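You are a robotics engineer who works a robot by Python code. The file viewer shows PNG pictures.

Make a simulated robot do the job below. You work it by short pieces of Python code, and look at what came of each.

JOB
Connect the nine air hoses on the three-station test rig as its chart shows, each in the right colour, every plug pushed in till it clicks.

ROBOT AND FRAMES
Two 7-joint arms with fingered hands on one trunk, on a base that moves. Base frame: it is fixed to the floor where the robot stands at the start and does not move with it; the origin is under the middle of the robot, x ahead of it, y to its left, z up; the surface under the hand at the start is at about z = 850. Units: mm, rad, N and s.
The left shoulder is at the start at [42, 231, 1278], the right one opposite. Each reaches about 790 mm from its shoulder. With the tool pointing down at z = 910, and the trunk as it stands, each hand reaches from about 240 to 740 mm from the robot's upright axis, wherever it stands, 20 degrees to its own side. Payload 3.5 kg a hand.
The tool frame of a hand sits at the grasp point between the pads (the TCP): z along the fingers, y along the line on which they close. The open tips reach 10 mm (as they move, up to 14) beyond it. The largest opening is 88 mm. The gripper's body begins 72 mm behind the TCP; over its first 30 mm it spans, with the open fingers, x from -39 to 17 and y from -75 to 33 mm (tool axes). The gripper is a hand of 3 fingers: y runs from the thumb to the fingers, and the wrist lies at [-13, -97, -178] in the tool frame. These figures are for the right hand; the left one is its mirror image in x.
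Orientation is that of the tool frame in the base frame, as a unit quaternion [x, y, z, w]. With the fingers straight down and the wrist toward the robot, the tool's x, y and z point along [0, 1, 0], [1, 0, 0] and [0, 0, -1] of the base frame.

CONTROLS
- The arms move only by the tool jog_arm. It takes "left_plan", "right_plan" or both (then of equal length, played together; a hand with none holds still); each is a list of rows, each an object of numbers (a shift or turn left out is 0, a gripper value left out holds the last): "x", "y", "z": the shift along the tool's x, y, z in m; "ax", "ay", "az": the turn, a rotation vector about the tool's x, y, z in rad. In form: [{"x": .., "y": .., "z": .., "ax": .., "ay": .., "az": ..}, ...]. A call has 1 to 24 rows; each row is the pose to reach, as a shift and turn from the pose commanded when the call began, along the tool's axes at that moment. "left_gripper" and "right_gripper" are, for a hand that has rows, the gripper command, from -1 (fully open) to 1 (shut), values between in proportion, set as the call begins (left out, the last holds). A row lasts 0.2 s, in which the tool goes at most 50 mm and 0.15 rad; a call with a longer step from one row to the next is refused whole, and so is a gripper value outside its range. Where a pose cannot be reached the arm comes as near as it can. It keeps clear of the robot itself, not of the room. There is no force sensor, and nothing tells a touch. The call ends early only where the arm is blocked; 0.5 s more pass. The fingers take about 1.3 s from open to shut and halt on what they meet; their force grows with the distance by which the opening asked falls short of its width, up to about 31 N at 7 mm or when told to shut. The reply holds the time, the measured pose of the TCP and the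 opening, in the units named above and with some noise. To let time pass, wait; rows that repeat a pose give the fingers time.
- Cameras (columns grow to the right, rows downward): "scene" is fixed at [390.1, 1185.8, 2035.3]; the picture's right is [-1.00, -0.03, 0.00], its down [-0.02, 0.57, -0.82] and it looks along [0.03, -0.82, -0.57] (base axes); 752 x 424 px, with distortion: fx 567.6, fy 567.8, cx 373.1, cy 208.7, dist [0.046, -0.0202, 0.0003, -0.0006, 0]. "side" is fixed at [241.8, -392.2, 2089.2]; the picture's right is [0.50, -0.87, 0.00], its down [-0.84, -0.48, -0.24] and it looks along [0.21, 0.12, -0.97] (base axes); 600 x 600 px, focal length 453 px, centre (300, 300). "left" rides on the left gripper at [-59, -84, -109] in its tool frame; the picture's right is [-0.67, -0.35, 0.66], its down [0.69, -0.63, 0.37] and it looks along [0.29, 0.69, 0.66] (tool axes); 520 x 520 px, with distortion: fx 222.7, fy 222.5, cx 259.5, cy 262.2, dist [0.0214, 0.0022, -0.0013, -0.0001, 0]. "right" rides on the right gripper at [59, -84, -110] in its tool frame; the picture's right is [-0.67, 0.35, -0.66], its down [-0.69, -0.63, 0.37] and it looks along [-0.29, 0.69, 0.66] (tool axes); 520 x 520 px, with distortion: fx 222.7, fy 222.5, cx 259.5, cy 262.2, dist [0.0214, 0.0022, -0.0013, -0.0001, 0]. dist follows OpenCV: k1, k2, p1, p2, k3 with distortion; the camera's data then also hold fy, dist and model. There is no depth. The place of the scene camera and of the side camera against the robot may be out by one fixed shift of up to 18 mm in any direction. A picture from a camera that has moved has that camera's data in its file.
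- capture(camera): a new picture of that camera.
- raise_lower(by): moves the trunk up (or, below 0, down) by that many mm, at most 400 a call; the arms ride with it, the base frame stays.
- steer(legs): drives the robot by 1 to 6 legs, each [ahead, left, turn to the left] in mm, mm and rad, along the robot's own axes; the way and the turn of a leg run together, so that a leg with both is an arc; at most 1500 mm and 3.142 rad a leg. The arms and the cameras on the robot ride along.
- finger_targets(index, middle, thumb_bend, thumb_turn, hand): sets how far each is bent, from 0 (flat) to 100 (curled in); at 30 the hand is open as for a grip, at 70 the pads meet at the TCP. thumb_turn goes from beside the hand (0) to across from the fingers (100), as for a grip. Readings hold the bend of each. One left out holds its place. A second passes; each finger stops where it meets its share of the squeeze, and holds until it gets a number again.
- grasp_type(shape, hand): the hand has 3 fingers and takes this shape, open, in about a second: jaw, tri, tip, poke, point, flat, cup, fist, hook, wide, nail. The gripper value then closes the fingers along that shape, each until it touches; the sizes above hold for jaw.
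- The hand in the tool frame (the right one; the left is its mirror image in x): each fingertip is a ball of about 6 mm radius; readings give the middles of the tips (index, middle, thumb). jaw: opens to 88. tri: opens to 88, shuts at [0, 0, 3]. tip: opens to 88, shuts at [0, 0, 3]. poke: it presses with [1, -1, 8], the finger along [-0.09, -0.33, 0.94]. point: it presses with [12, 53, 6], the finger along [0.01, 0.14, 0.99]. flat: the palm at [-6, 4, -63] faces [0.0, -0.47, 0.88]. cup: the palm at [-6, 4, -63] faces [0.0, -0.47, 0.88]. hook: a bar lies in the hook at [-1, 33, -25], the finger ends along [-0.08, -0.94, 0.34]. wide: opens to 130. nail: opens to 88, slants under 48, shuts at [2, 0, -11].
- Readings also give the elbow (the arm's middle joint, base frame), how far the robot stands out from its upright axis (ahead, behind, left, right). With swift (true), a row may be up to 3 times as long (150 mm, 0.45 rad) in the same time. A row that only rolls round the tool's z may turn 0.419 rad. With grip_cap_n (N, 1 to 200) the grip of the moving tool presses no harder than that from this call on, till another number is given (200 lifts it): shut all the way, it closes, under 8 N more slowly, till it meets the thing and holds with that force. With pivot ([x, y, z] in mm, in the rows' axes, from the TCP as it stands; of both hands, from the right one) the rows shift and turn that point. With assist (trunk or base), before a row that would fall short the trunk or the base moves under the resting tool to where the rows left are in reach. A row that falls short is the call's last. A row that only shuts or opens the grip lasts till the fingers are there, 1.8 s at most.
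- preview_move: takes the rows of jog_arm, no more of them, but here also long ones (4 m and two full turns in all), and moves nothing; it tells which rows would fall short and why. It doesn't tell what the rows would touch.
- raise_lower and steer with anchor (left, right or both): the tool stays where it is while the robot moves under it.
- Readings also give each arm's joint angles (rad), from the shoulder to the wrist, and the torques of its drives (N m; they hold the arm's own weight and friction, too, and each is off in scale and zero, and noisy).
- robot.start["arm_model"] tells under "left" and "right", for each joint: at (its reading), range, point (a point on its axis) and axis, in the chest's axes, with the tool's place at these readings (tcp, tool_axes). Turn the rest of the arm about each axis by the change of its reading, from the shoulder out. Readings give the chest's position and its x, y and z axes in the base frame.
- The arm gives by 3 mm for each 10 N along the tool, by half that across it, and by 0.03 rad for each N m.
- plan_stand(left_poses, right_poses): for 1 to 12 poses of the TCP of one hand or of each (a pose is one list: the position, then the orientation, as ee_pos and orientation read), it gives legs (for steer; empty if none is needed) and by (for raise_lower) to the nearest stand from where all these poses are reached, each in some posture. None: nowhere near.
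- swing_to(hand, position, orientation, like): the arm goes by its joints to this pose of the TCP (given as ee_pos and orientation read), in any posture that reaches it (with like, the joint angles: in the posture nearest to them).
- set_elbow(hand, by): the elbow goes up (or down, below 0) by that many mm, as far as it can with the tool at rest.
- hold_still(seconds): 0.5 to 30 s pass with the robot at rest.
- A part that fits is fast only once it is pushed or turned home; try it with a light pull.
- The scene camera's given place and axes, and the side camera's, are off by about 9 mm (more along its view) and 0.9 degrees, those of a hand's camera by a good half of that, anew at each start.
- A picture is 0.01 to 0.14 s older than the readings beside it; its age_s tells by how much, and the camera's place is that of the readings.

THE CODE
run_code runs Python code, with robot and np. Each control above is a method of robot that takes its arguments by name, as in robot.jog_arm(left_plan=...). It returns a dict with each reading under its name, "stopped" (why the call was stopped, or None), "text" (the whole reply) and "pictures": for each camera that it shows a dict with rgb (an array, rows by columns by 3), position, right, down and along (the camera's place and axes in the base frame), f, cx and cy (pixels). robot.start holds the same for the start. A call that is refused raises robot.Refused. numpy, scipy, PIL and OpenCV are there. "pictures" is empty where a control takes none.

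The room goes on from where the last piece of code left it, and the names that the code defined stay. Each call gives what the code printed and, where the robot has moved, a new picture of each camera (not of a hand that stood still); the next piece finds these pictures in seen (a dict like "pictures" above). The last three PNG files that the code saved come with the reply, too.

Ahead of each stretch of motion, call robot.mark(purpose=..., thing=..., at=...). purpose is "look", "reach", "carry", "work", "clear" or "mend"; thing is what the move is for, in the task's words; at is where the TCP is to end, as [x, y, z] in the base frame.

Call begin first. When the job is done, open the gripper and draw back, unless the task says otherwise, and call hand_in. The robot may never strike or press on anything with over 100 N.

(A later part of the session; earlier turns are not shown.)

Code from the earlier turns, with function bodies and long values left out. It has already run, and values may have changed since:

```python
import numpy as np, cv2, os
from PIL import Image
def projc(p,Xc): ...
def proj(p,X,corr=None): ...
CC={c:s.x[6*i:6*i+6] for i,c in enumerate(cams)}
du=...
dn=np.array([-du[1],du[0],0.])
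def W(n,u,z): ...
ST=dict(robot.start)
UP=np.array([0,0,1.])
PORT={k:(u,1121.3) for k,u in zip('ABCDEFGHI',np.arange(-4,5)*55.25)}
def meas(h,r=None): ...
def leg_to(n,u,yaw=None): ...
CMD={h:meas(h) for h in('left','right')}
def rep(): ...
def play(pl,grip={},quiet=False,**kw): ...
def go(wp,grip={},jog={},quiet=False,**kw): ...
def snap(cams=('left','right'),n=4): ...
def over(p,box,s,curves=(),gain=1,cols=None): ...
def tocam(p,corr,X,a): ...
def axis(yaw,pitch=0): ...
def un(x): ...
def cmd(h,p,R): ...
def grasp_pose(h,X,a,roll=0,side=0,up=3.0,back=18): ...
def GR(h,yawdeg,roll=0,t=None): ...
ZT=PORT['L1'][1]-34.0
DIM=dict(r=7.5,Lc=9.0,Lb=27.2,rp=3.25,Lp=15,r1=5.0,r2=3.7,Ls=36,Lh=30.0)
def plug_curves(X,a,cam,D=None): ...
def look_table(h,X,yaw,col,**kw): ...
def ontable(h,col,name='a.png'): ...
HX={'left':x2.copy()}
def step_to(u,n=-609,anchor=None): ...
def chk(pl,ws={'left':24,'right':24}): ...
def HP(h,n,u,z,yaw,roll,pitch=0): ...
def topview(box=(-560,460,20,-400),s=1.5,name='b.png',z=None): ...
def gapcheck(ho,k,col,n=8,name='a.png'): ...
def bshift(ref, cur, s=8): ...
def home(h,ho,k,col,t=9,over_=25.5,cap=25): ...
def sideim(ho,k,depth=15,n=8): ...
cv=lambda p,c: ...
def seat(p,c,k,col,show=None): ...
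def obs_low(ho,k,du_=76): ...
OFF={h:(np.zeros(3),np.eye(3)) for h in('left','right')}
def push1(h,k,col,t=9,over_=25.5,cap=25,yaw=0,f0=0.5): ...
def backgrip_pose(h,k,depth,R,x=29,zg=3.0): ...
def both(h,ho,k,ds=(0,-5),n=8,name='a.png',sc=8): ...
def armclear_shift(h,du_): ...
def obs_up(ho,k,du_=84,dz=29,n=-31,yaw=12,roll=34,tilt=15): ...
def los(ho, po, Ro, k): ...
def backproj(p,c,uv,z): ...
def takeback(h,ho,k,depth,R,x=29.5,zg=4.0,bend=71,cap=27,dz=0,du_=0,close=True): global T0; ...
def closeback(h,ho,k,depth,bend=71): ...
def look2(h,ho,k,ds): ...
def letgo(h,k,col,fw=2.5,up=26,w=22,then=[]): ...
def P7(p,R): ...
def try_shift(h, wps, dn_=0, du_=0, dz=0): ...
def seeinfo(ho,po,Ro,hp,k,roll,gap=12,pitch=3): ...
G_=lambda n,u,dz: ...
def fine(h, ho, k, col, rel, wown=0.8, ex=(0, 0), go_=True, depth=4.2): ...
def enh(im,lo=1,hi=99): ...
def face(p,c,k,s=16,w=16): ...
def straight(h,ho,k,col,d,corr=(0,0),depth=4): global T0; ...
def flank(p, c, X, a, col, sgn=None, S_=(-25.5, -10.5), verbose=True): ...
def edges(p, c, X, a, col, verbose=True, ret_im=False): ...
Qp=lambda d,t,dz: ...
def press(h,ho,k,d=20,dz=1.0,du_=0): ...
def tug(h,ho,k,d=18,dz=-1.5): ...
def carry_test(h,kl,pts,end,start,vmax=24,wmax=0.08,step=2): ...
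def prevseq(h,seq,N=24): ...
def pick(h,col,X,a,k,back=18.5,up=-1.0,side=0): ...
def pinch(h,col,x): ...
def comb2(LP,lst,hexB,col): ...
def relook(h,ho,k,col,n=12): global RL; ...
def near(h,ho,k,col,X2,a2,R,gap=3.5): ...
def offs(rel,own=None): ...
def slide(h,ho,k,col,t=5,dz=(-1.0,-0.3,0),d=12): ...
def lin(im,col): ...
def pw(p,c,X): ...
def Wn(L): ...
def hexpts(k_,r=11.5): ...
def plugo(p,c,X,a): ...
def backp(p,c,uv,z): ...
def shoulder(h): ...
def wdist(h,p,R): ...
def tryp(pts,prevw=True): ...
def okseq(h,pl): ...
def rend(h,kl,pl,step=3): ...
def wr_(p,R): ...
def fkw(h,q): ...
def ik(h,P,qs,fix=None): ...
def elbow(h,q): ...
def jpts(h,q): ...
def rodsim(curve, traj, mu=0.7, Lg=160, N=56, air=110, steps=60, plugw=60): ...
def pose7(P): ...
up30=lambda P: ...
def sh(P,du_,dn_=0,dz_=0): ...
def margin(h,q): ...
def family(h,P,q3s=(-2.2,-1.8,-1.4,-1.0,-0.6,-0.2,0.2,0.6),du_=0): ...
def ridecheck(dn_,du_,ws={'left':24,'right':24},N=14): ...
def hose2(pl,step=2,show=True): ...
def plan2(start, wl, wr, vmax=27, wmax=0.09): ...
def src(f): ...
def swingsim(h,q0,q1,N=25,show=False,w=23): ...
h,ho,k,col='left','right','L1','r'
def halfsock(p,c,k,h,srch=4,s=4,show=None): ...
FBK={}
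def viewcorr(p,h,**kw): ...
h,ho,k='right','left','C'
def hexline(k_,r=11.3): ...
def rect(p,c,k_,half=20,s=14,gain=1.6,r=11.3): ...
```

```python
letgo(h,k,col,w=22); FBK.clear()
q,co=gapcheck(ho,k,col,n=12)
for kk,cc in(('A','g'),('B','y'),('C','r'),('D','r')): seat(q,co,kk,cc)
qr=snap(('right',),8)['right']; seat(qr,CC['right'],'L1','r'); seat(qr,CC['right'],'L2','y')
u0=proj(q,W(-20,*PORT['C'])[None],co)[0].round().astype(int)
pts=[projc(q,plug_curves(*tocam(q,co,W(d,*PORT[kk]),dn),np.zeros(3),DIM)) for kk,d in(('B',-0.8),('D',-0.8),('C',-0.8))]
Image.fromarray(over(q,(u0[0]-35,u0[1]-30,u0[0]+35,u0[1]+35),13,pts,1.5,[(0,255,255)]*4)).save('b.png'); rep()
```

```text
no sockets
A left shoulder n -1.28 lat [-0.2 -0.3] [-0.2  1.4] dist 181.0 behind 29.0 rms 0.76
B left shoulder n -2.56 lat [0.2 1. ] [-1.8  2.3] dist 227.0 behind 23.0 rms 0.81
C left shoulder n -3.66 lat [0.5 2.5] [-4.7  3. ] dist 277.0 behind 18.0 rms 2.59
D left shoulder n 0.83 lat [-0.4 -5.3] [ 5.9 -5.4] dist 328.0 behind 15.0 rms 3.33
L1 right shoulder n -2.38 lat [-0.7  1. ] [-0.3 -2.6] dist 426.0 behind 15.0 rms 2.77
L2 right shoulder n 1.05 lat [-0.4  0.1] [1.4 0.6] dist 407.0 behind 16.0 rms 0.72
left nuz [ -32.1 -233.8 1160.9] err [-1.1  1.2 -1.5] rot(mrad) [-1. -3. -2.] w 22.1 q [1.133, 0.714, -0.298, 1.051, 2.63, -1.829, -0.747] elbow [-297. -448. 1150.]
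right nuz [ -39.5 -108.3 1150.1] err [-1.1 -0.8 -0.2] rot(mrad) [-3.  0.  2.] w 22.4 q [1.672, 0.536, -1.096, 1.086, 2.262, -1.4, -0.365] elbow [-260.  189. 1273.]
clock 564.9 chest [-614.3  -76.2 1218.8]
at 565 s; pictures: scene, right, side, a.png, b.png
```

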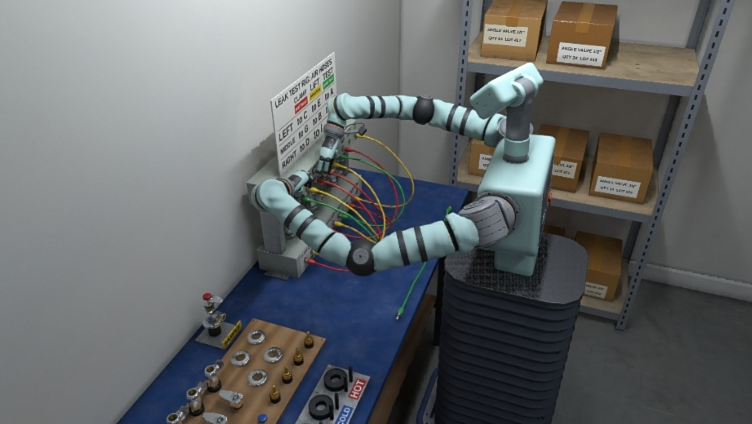

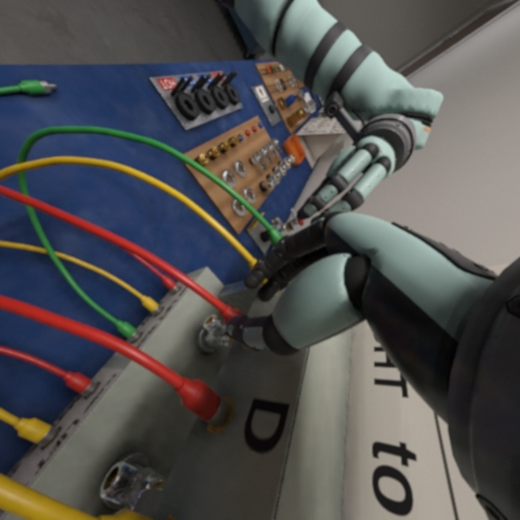

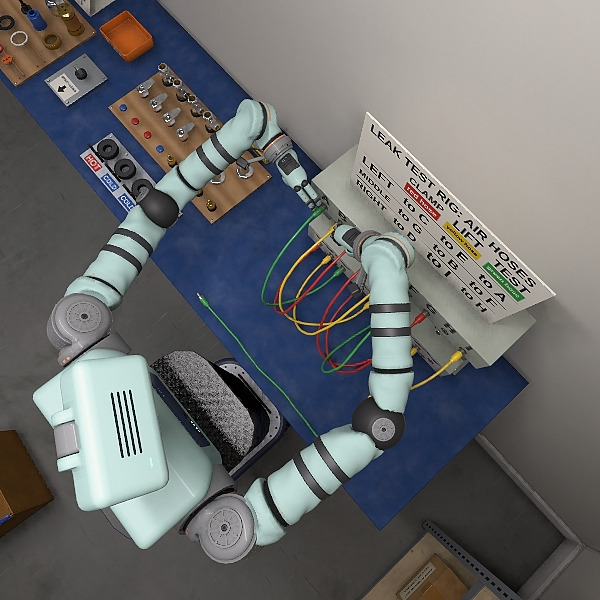

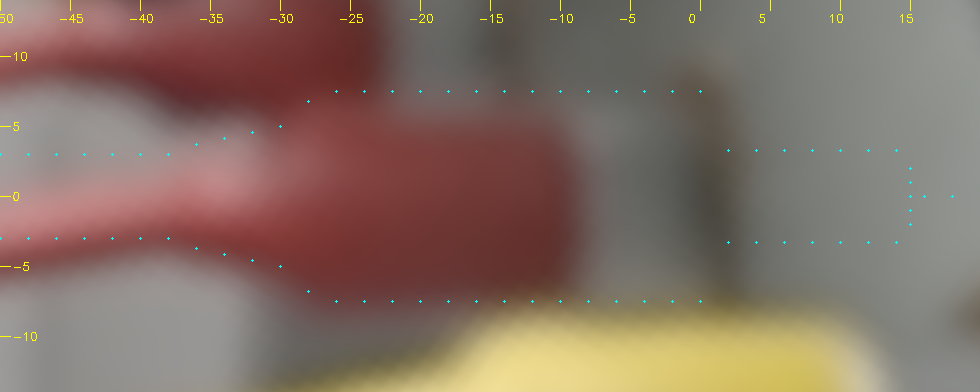

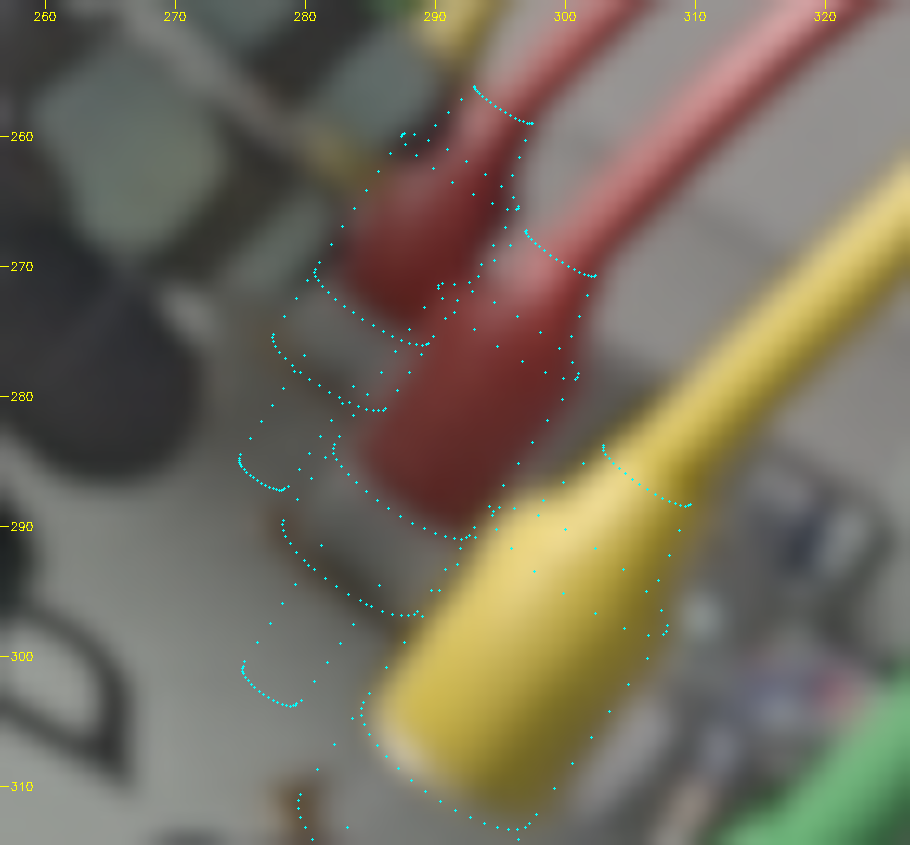

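```python
P=topview(box=(-420,420,20,-420),s=1.8)
for hh in('left','right'): OFF[hh]=(np.zeros(3),np.eye(3))
ridecheck(-125,214,{'left':23,'right':23},N=30)
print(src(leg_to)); print(ST.keys())
```

```text
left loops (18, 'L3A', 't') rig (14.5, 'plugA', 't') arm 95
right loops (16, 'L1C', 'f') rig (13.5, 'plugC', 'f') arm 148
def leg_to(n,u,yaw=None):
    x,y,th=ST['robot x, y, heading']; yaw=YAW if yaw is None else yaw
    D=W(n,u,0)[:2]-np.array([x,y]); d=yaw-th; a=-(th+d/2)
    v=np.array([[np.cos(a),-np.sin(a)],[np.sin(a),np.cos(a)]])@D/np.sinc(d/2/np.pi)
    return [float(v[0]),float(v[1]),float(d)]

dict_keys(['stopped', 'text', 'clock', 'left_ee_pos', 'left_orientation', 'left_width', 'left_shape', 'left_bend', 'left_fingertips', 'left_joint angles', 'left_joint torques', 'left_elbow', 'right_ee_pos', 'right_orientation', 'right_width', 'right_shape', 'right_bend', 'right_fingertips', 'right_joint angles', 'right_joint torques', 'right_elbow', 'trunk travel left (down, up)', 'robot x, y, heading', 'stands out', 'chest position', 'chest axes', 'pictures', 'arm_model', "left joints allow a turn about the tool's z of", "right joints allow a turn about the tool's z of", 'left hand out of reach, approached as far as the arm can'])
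at 565 s; pictures: b.png
```

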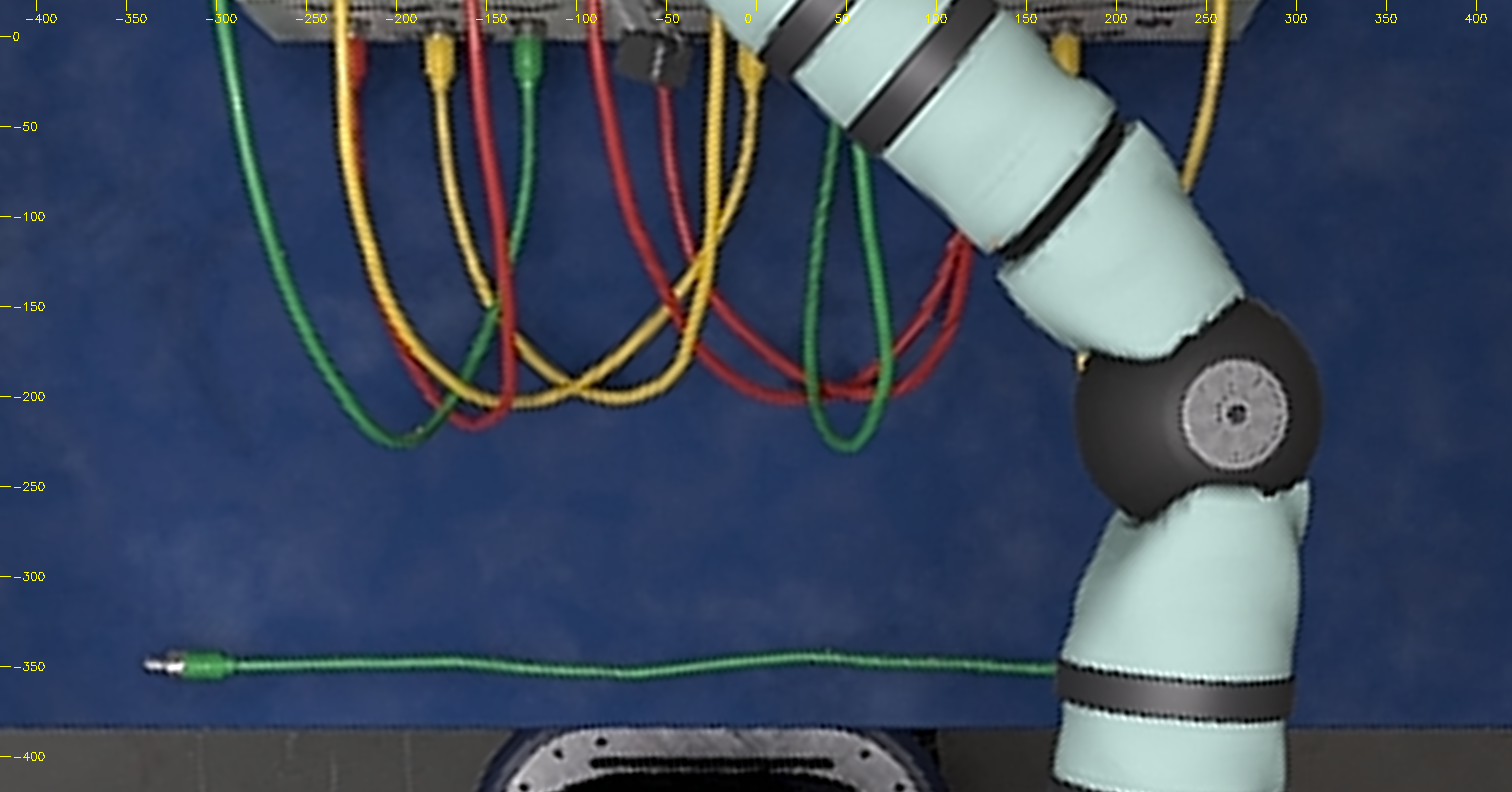

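```python
col='g'
robot.mark(purpose='reach',thing='last green hose, both plugs',at=[float(v) for v in meas('left')[0]-123*dn+219*du])
step_to(145,n=-733); rep()
P=topview(box=(-420,420,20,-420),s=1.8)
```

```text
base [-733.1  147.2    0. ] -0.0029 L [-157.   -8. 1161.] R [-165.  116. 1150.]
left nuz [-157.2   -8.  1161. ] err [0. 0. 0.] rot(mrad) [0. 0. 0.] w 22.1 q [1.133, 0.714, -0.298, 1.049, 2.63, -1.829, -0.747] elbow [-423. -223. 1156.]
right nuz [-164.9  116.3 1150.5] err [0. 0. 0.] rot(mrad) [0. 0. 0.] w 22.4 q [1.672, 0.536, -1.096, 1.084, 2.262, -1.4, -0.365] elbow [-387.  411. 1270.]
clock 567.4 chest [-740.2  148.5 1219.4]
at 567 s; pictures: scene, right, left, side, b.png
```

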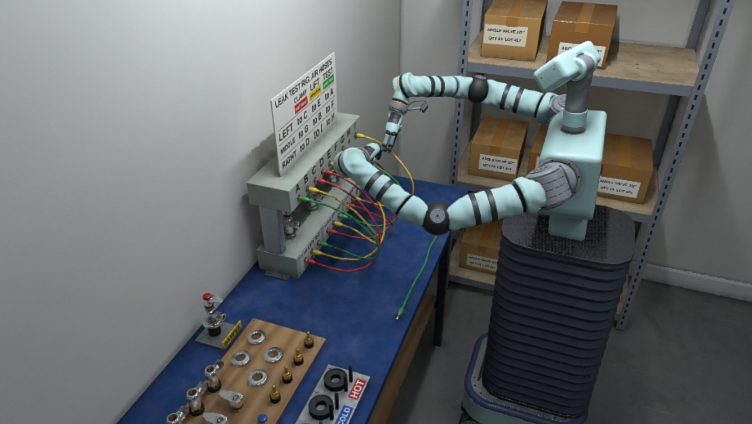

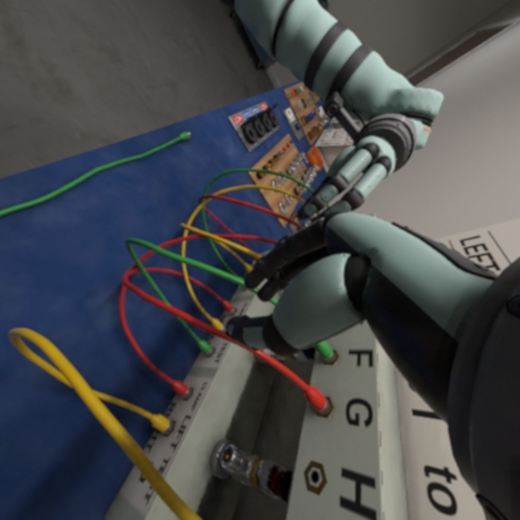

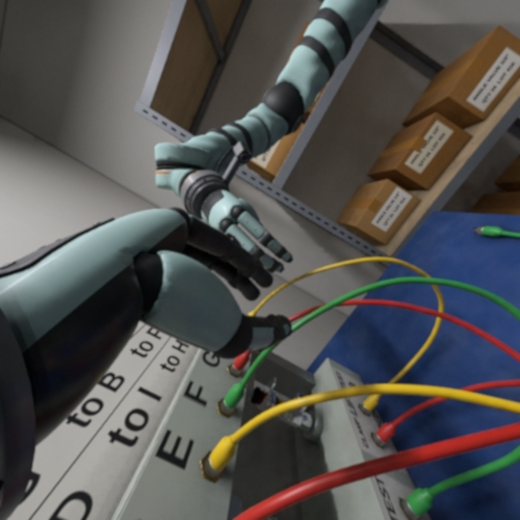

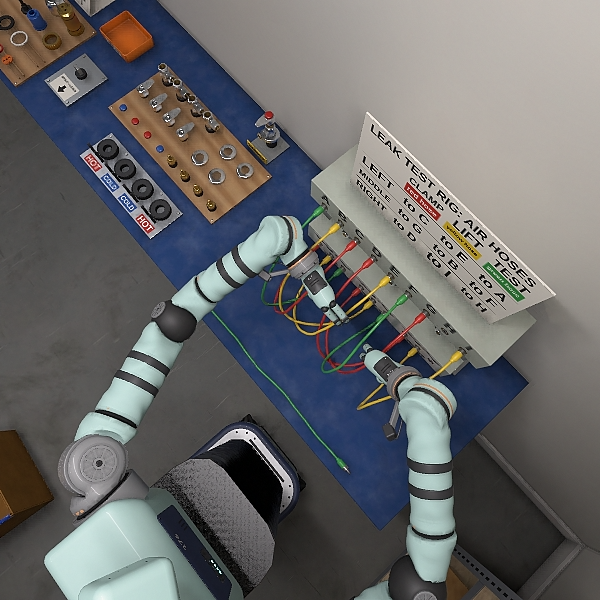

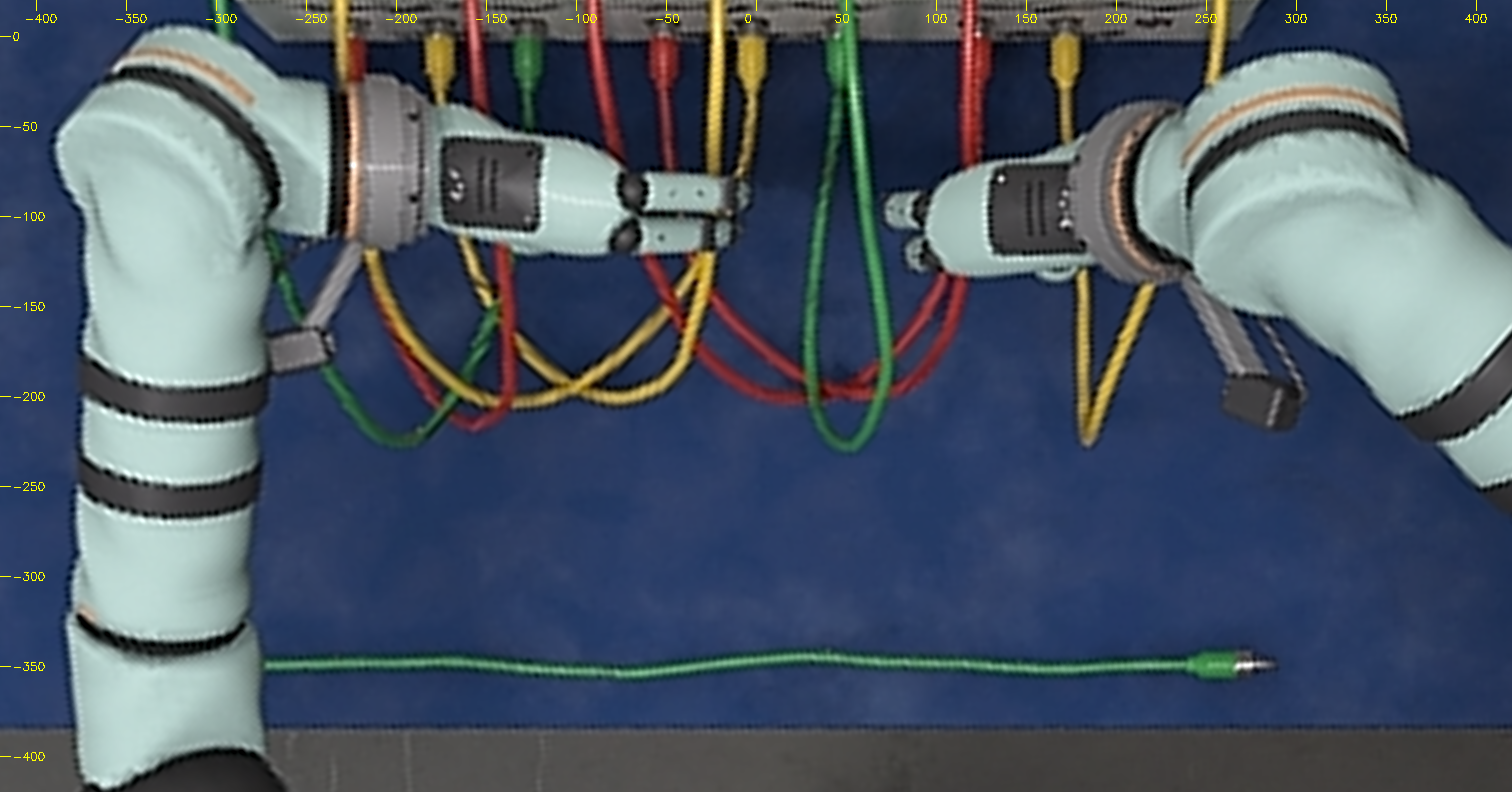

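```python
HX['left']=np.array([19.,-0.5,1.2,-0.02,-0.03]); HX['right']=np.array([-19.,-0.5,1.2,-0.02,-0.03])
GL=grasp_pose('left',W(-349,-325,ZT+7.5),axis(np.radians(90)),roll=2,up=-1,back=19); GRr=grasp_pose('right',W(-349,275,ZT+7.5),axis(np.radians(-90)),roll=2,up=-1,back=19)
upx=lambda P,d:(P[0]+d*UP,P[1])
wl=[(W(-235,-105,1160),GR('left',18,24,10)),(W(-310,-235,1060),GR('left',58,10,4)),(W(-345,-298,945),GR('left',85,3,0)),upx(GL,38)]
wr=[(W(-250,165,1150),GR('right',-25,0,6)),(W(-320,225,1050),GR('right',-62,0,3)),(W(-346,252,945),GR('right',-86,2,0)),upx(GRr,38)]
pl=plan2(CMD,wl,wr,vmax=42,wmax=0.125); print(len(pl['left'])); chk(pl)
ptsR=[(-339,271,892,-89,3,8),(-318,285,940,-80,4,15),(-280,300,950,-65,6,13),(-235,295,922,-45,9,7),(-188,272,893,-26,11,3)]
ptsL=[(-338,-321,892,88,2,8),(-318,-272,985,79,2,22),(-300,-160,1085,60,2,32),(-265,-15,1155,34,6,33),(-206,115,1182,10,14,28)]
plc=plan2({'left':GL,'right':GRr},[HP('left',*p_) for p_ in ptsL],[HP('right',*p_) for p_ in ptsR]); print(len(plc['left'])); chk(plc,{'left':11,'right':11}); Q=hose2(plc)
for hh,G in(('left',GL),('right',GRr)): print(hh,okseq(hh,pl[hh]),okseq(hh,pl[hh]+[G]+plc[hh]),[round(wdist(hh,*x)) for x in plc[hh][::3]])
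```

```text
17
left least clearance ((126.5, 'plugE', 'f'), 0) of 17
right least clearance ((127.4, 'plugG', 'f'), 0) of 17
hand gap 85.0
left loops ((61, 'R1D', 't'), 0)
right loops ((57, 'M1G', 'f'), 0)
25
left least clearance ((180.4, 'plugG', 'f'), 24) of 25
right least clearance ((167.7, 'plugR2', 'f'), 24) of 25
hand gap 221.2
left loops ((71, 'L3A', 'f'), 6)
right loops ((35, 'R2I', 'f'), 19)
0 [-345 -325  868] [-346  273  869] span 526 apex -345 zmin 855 z over green 860 1000/R l 4.0 v -1.4 r 4.0 v -1.5 (np.float64(96.0), 'M3F')
2 [-335 -314  912] [-335  271  906] span 514 apex -337 zmin 855 z over green 891 1000/R l 5.4 v -3.5 r 5.3 v -3.3 (np.float64(91.0), 'M3F')
4 [-324 -288  961] [-324  280  933] span 500 apex -332 zmin 855 z over green 999 1000/R l 6.3 v -5.5 r 5.4 v -4.5 (np.float64(99.0), 'M3F')
6 [-314 -258 1002] [-313  288  943] span 483 apex -362 zmin 855 z over green 855 1000/R l 5.7 v -5.1 r 5.0 v -4.8 (np.float64(94.0), 'R2I')
8 [-308 -220 1040] [-300  294  948] span 459 apex -361 zmin 855 z over green 855 1000/R l 6.7 v -5.8 r 6.1 v -5.9 (np.float64(88.0), 'R2I')
10 [-303 -178 1073] [-286  299  950] span 432 apex -373 zmin 859 z over green 859 1000/R l 7.5 v -6.2 r 6.9 v -6.6 (np.float64(82.0), 'R2I')
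12 [-295 -135 1101] [-272  300  948] span 405 apex -385 zmin 863 z over green 863 1000/R l 8.1 v -6.2 r 7.4 v -7.0 (np.float64(78.0), 'R2I')
14 [-285  -88 1126] [-258  300  939] span 379 apex -398 zmin 868 z over green 868 1000/R l 8.3 v -5.8 r 7.4 v -7.1 (np.float64(75.0), 'R2I')
16 [-273  -40 1147] [-243  298  928] span 357 apex -407 zmin 873 z over green 873 1000/R l 8.0 v -5.0 r 7.2 v -6.9 (np.float64(73.0), 'R2I')
18 [-257    5 1161] [-228  292  918] span 337 apex -411 zmin 875 z over green 875 1000/R l 7.4 v -4.1 r 6.8 v -6.6 (np.float64(70.0), 'R2I')
20 [-239   49 1172] [-213  285  908] span 322 apex -411 zmin 877 z over green 878 1000/R l 6.5 v -3.3 r 6.1 v -6.0 (np.float64(67.0), 'R2I')
22 [-219   92 1180] [-197  277  898] span 311 apex -406 zmin 878 z over green 878 1000/R l 5.4 v -2.6 r 5.4 v -5.3 (np.float64(63.0), 'R2I')
24 [-206  115 1182] [-188  272  893] span 306 apex -402 zmin 877 z over green 879 1000/R l 4.8 v -2.4 r 4.9 v -4.9 (np.float64(62.0), 'R2I')
24 [-206  115 1182] [-188  272  893] span 306 apex -402 zmin 877 z over green 879 1000/R l 4.8 v -2.4 r 4.9 v -4.9 (np.float64(62.0), 'R2I')
left OK OK [380, 337, 302, 275, 269, 284, 320, 374, 421]
right OK OK [331, 323, 318, 321, 334, 364, 403, 447, 481]
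at 567 s; pictures: scene, side
```

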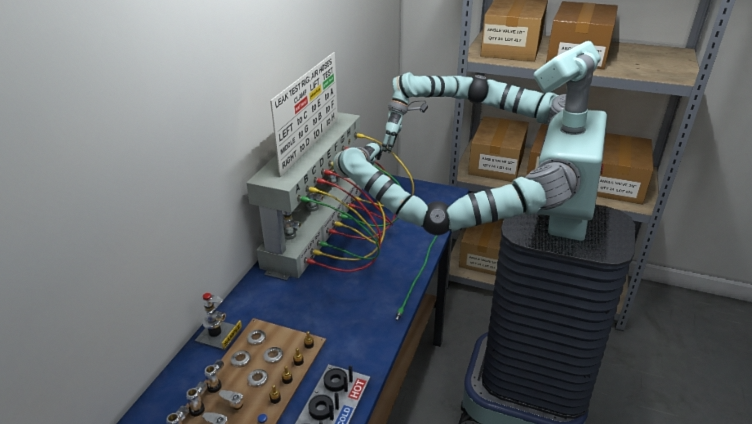

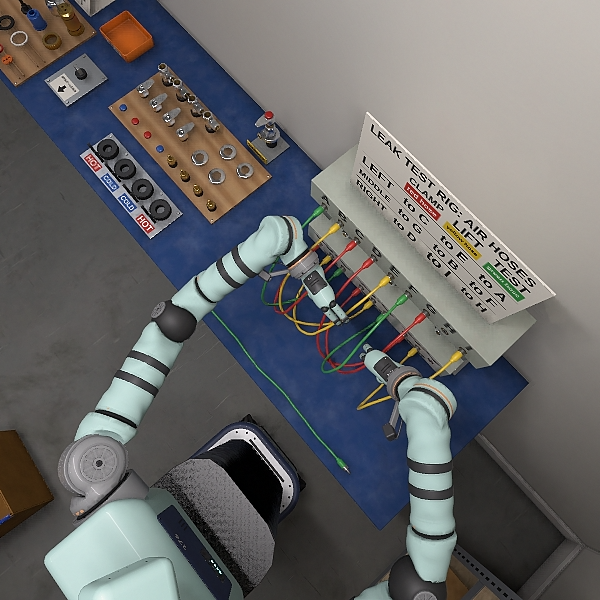

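```python
ptsL=[(-335,-321,892,88,2,8),(-296,-272,985,75,4,20),(-262,-160,1088,55,6,30),(-232,-15,1160,31,10,32),(-200,115,1182,10,14,28)]
plc=plan2({'left':GL,'right':GRr},[HP('left',*p_) for p_ in ptsL],[HP('right',*p_) for p_ in ptsR]); print(len(plc['left'])); chk(plc,{'left':11,'right':11}); Q=hose2(plc)
for hh,G in(('left',GL),('right',GRr)):
    print(hh,okseq(hh,pl[hh]+[G]+plc[hh]),[round(wdist(hh,*x)) for x in plc[hh][::3]])
    q=np.array(ST[hh+'_joint angles']); out=[]
    for i,x in enumerate(pl[hh]+[G]+plc[hh]):
        q,e=ik(hh,x,q)
        if i%4==0 or i==len(pl[hh])+len(plc[hh]): print('  ',i,q.round(2),round(e,1),elbow(hh,q).round())
```

```text
25
left least clearance ((174.6, 'plugG', 'f'), 24) of 25
right least clearance ((167.7, 'plugR2', 'f'), 24) of 25
hand gap 220.8
left loops ((48, 'L3A', 'f'), 9)
right loops ((35, 'R2I', 'f'), 19)
0 [-345 -325  868] [-346  273  869] span 526 apex -345 zmin 855 z over green 860 1000/R l 4.0 v -1.4 r 4.0 v -1.5 (np.float64(96.0), 'M3F')
2 [-328 -316  910] [-335  271  905] span 516 apex -336 zmin 855 z over green 888 1000/R l 5.3 v -3.5 r 5.2 v -3.3 (np.float64(90.0), 'M3F')
4 [-308 -293  955] [-326  279  930] span 504 apex -331 zmin 855 z over green 999 1000/R l 6.3 v -5.6 r 5.3 v -4.5 (np.float64(94.0), 'L3A')
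6 [-293 -264  995] [-315  287  942] span 487 apex -353 zmin 855 z over green 855 1000/R l 5.8 v -5.3 r 4.9 v -4.7 (np.float64(80.0), 'L3A')
8 [-281 -229 1032] [-303  293  947] span 465 apex -351 zmin 857 z over green 857 1000/R l 6.8 v -6.0 r 5.8 v -5.6 (np.float64(69.0), 'L3A')
10 [-270 -190 1066] [-290  298  949] span 441 apex -357 zmin 863 z over green 863 1000/R l 7.4 v -6.3 r 6.3 v -6.1 (np.float64(79.0), 'L3A')
12 [-259 -150 1095] [-277  300  950] span 416 apex -365 zmin 868 z over green 868 1000/R l 8.0 v -6.4 r 6.7 v -6.5 (np.float64(79.0), 'R2I')
14 [-250 -106 1121] [-263  301  943] span 391 apex -374 zmin 873 z over green 873 1000/R l 8.3 v -6.1 r 6.8 v -6.6 (np.float64(76.0), 'R2I')
16 [-241  -60 1144] [-249  299  932] span 369 apex -384 zmin 877 z over green 877 1000/R l 8.2 v -5.5 r 6.6 v -6.5 (np.float64(74.0), 'R2I')
18 [-231  -12 1161] [-234  295  921] span 348 apex -392 zmin 879 z over green 879 1000/R l 7.8 v -4.6 r 6.3 v -6.2 (np.float64(71.0), 'R2I')
20 [-220   36 1172] [-217  287  911] span 328 apex -398 zmin 880 z over green 880 1000/R l 6.9 v -3.5 r 5.9 v -5.8 (np.float64(68.0), 'R2I')
22 [-207   87 1180] [-199  278  900] span 312 apex -399 zmin 879 z over green 880 1000/R l 5.6 v -2.6 r 5.2 v -5.2 (np.float64(64.0), 'R2I')
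24 [-200  115 1182] [-188  272  893] span 305 apex -398 zmin 877 z over green 880 1000/R l 4.8 v -2.3 r 4.9 v -4.9 (np.float64(62.0), 'R2I')
24 [-200  115 1182] [-188  272  893] span 305 apex -398 zmin 877 z over green 880 1000/R l 4.8 v -2.3 r 4.9 v -4.9 (np.float64(62.0), 'R2I')
left OK [380, 352, 327, 308, 305, 315, 342, 386, 427]
   0 [ 1.08  0.76 -0.29  1.16  2.57 -1.76 -0.71] 0.0 [-434. -241. 1144.]
   4 [ 0.69  1.13 -0.11  1.76  2.28 -1.41 -0.33] 0.0 [-540. -344. 1142.]
   8 [ 0.19  1.34  0.17  2.    1.99 -1.23 -0.  ] 0.0 [-645. -385. 1155.]
   12 [-0.19  1.24  0.3   2.08  1.57 -1.18  0.38] 0.0 [-715. -382. 1126.]
   16 [-0.22  1.02  0.17  1.98  1.19 -1.14  0.56] 0.0 [-737. -353. 1066.]
   20 [-0.12  1.04  0.08  2.02  1.08 -1.23  0.55] 0.0 [-713. -355. 1066.]
   24 [ 0.08  1.16  0.01  2.18  1.16 -1.4   0.57] 0.0 [-663. -369. 1097.]
   28 [ 0.37  1.2  -0.13  2.28  1.28 -1.55  0.56] 0.0 [-604. -366. 1122.]
   32 [ 0.68  1.12 -0.27  2.28  1.42 -1.62  0.47] 0.0 [-539. -340. 1134.]
   36 [ 0.93  0.95 -0.38  2.17  1.54 -1.61  0.3 ] 0.0 [-476. -293. 1139.]
   40 [ 1.1   0.71 -0.44  1.91  1.66 -1.55  0.01] 0.0 [-426. -224. 1140.]
   42 [ 1.14  0.64 -0.45  1.81  1.71 -1.53 -0.09] 0.0 [-415. -201. 1141.]
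right OK [331, 323, 318, 320, 330, 355, 392, 441, 481]
   0 [ 1.66  0.59 -1.11  1.18  2.23 -1.36 -0.28] 0.0 [-385.  428. 1272.]
   4 [ 1.7   0.91 -1.24  1.79  1.94 -1.17  0.46] 0.0 [-418.  512. 1305.]
   8 [ 1.66  1.05 -1.37  2.17  1.53 -1.24  1.27] 0.0 [-439.  549. 1302.]
   12 [ 1.49  1.   -1.51  2.36  1.19 -1.55  2.06] 0.0 [-433.  552. 1249.]
   16 [ 1.25  0.86 -1.64  2.26  0.94 -1.74  2.42] 0.0 [-432.  538. 1168.]
   20 [ 1.32  0.78 -1.67  2.2   1.04 -1.84  2.35] 0.0 [-416.  513. 1177.]
   24 [ 1.41  0.88 -1.66  2.25  1.04 -1.73  2.1 ] 0.0 [-421.  532. 1212.]
   28 [ 1.4   1.02 -1.65  2.24  0.87 -1.4   1.79] 0.0 [-441.  564. 1227.]
   32 [ 1.39  1.1  -1.67  2.15  0.71 -0.99  1.48] 0.0 [-457.  583. 1232.]
   36 [ 1.42  1.09 -1.77  1.94  0.64 -0.48  1.15] 0.0 [-454.  581. 1235.]
   40 [ 1.6   0.91 -2.08  1.62  0.57  0.11  0.95] 0.0 [-419.  529. 1256.]
   42 [ 1.62  0.84 -2.15  1.5   0.51  0.27  0.94] 0.0 [-409.  510. 1255.]
at 567 s; pictures: scene, side
```

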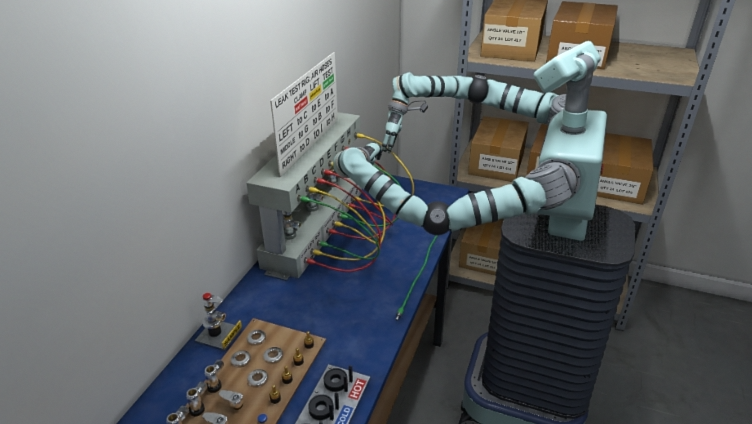

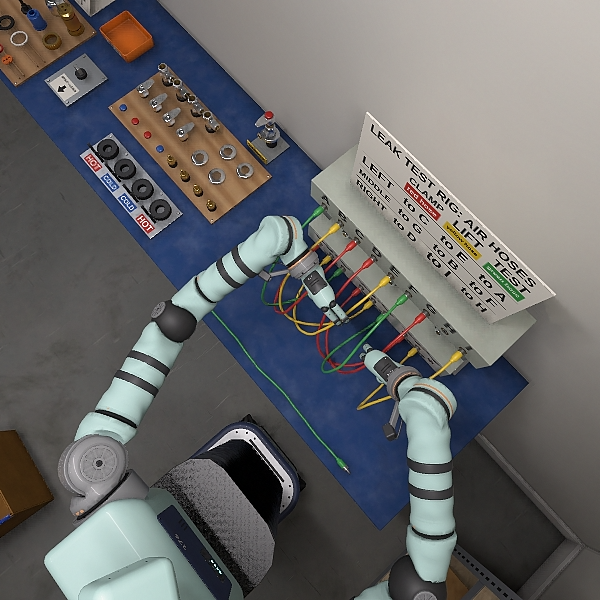

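```python
robot.mark(purpose='reach',thing='last green hose, both plugs',at=[float(v) for v in pl['left'][-1][0]])
play(pl,grip_cap_n=200)
fL,pL_,cL_,imL=look_table('left',W(-349,-325,ZT+7.5),np.radians(90),'g'); Image.fromarray(imL).save('a.png')
fR,pR_,cR_,imR=look_table('right',W(-349,275,ZT+7.5),np.radians(-90),'g'); Image.fromarray(imR).save('b.png')
```

```text
left nuz [-352.7 -306.5  897.6] err [-3.8 -0.5  0.8] rot(mrad) [-3. -0.  1.] w 22.1 q [-0.26, 1.134, 0.113, 1.988, 1.18, -1.025, 0.611] elbow [-738. -363. 1095.]
right nuz [-347.8  257.4  897.3] err [1.2 1.4 0.5] rot(mrad) [ 1. -2.  0.] w 22.4 q [1.307, 0.857, -1.707, 2.257, 0.941, -1.693, 2.452] elbow [-425.  537. 1186.]
clock 571.2 chest [-741.9  146.7 1221.5]
no sockets
left actual [-353.06 -305.82  897.09] off [-4.1   0.18  0.27] [-2.59 -0.66  0.65]
plug [-350.08 -323.16] yaw deg 88.4 rms 1.26
right sock {'R3': 0.97} shift [0.09 0.09 0.32] [0.44 0.8  0.34] res 0.0
right actual [-347.43  258.15  896.03] off [ 1.53  2.15 -0.79] [-1.24 -1.8   0.51]
plug [-348.38  274.53] yaw deg -88.3 rms 1.44
at 571 s; pictures: scene, right, left, side, a.png, b.png
```

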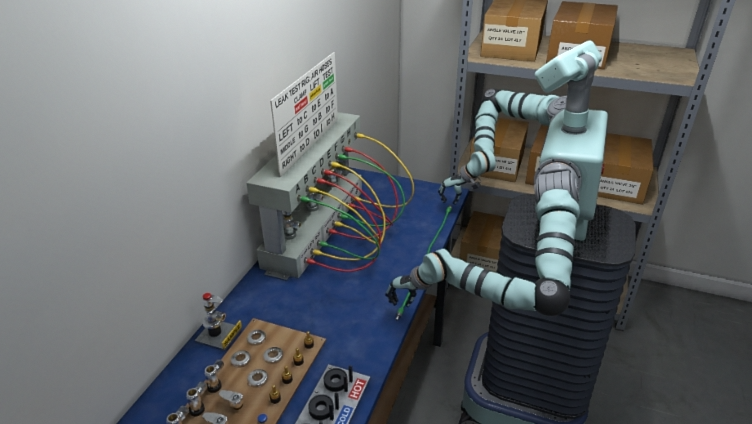

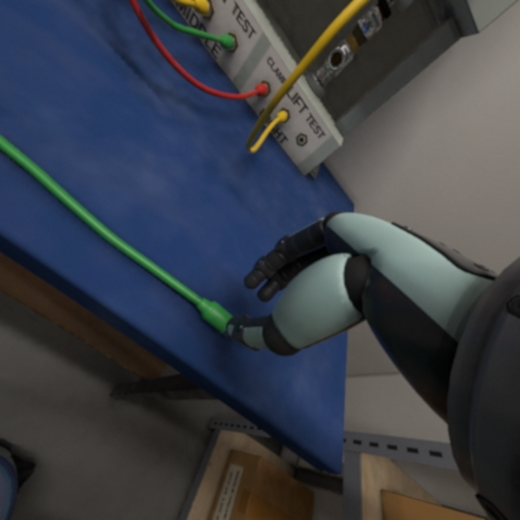

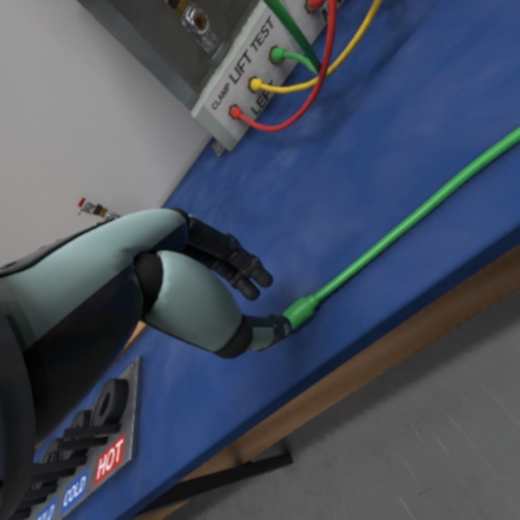

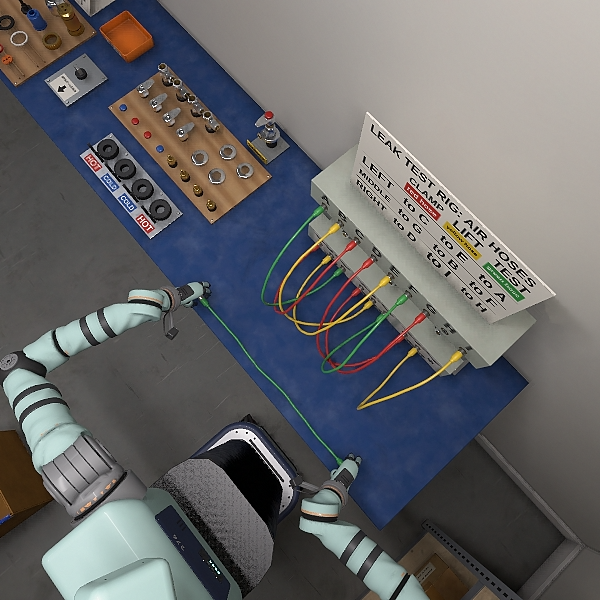

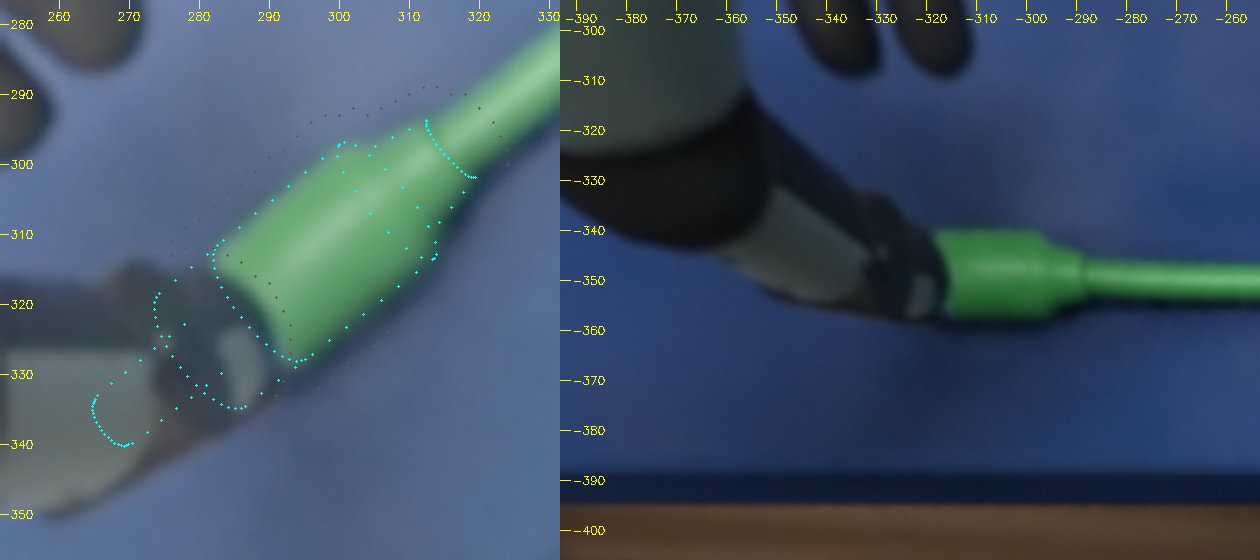

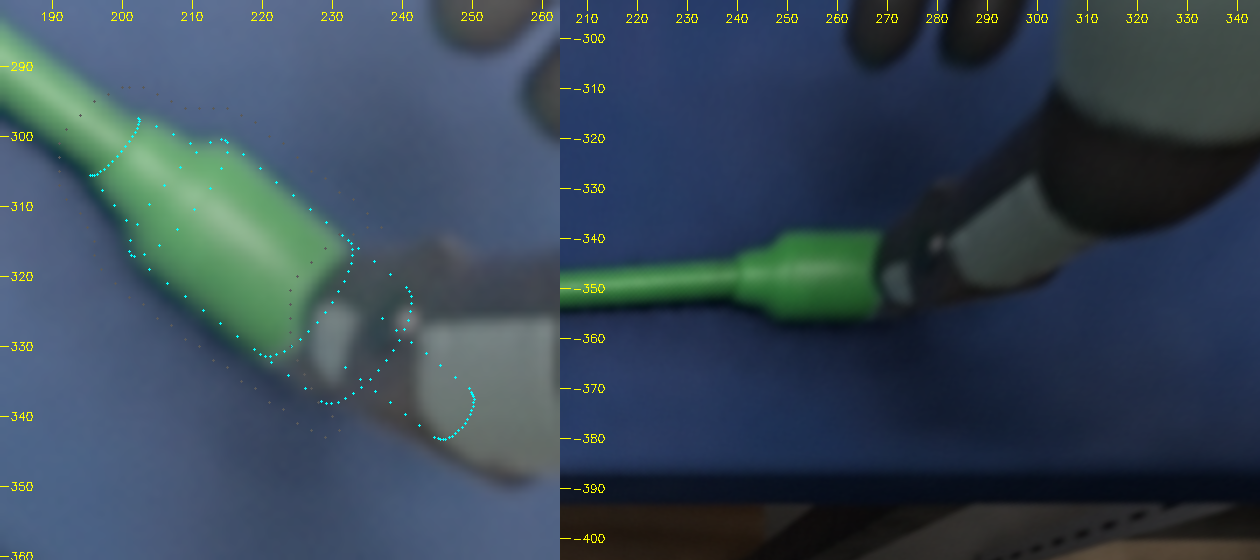

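```python
gL=grasp_pose('left',fL[0],axis(np.radians(89)),roll=2,side=0,up=-0.8,back=19.2)
gR=grasp_pose('right',fR[0],axis(np.radians(-89)),roll=2,side=0,up=-0.8,back=19.2)
robot.mark(purpose='reach',thing='last green hose, both plugs',at=[float(v) for v in gL[0]])
go({'left':[cmd('left',*upx(gL,14)),cmd('left',*gL)],'right':[cmd('right',*upx(gR,14)),cmd('right',*gR)]},vmax=11,wmax=0.06)
xL,_=ontable('left','g','a.png'); xR,_=ontable('right','g','b.png'); print(ST['left_fingertips'],ST['right_fingertips'])
```

```text
left nuz [-347.8 -304.3  860.4] err [-1.5 -0.1  1.6] rot(mrad) [-7. -2.  4.] w 22.3 q [-0.209, 1.063, 0.024, 1.902, 1.115, -0.963, 0.534] elbow [-734. -355. 1073.]
right nuz [-350.5  254.5  861.3] err [-0.3  1.3  1.5] rot(mrad) [ 0. -1.  0.] w 22.3 q [1.23, 0.801, -1.737, 2.176, 0.827, -1.653, 2.436] elbow [-432.  530. 1155.]
clock 573.3 chest [-743.5  148.3 1221.1]
no sockets
left actual [-347.97 -303.58  860.93] off [-1.68  0.56  2.17] [-5.62 -3.98  1.04]
left shoulder [20.88 -1.08  0.99] pitch,yaw [-1.61  0.27] +- [1.29 0.96] at s=-18 [ 2.89 -1.16  1.5 ] rms 0.61
right sock {'R3': 0.97} shift [-0.02  0.13 -0.06] [-0.38  0.05  0.14] res 0.0
right actual [-349.59  253.84  860.59] off [0.62 0.66 0.78] [-1.6  -0.26 -0.89]
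right shoulder [-19.86   1.38   1.1 ] pitch,yaw [1.35 2.8 ] +- [1.27 0.95] at s=-18 [-1.88  0.5   0.67] rms 0.59
[[-5.3, 17.2, 3.2], [9.1, 17.1, 3.3], [1.0, -17.7, 1.5]] [[4.4, 17.2, 3.1], [-8.3, 17.3, 2.2], [-0.1, -18.0, 2.4]]
at 573 s; pictures: scene, right, left, side, a.png, b.png
```

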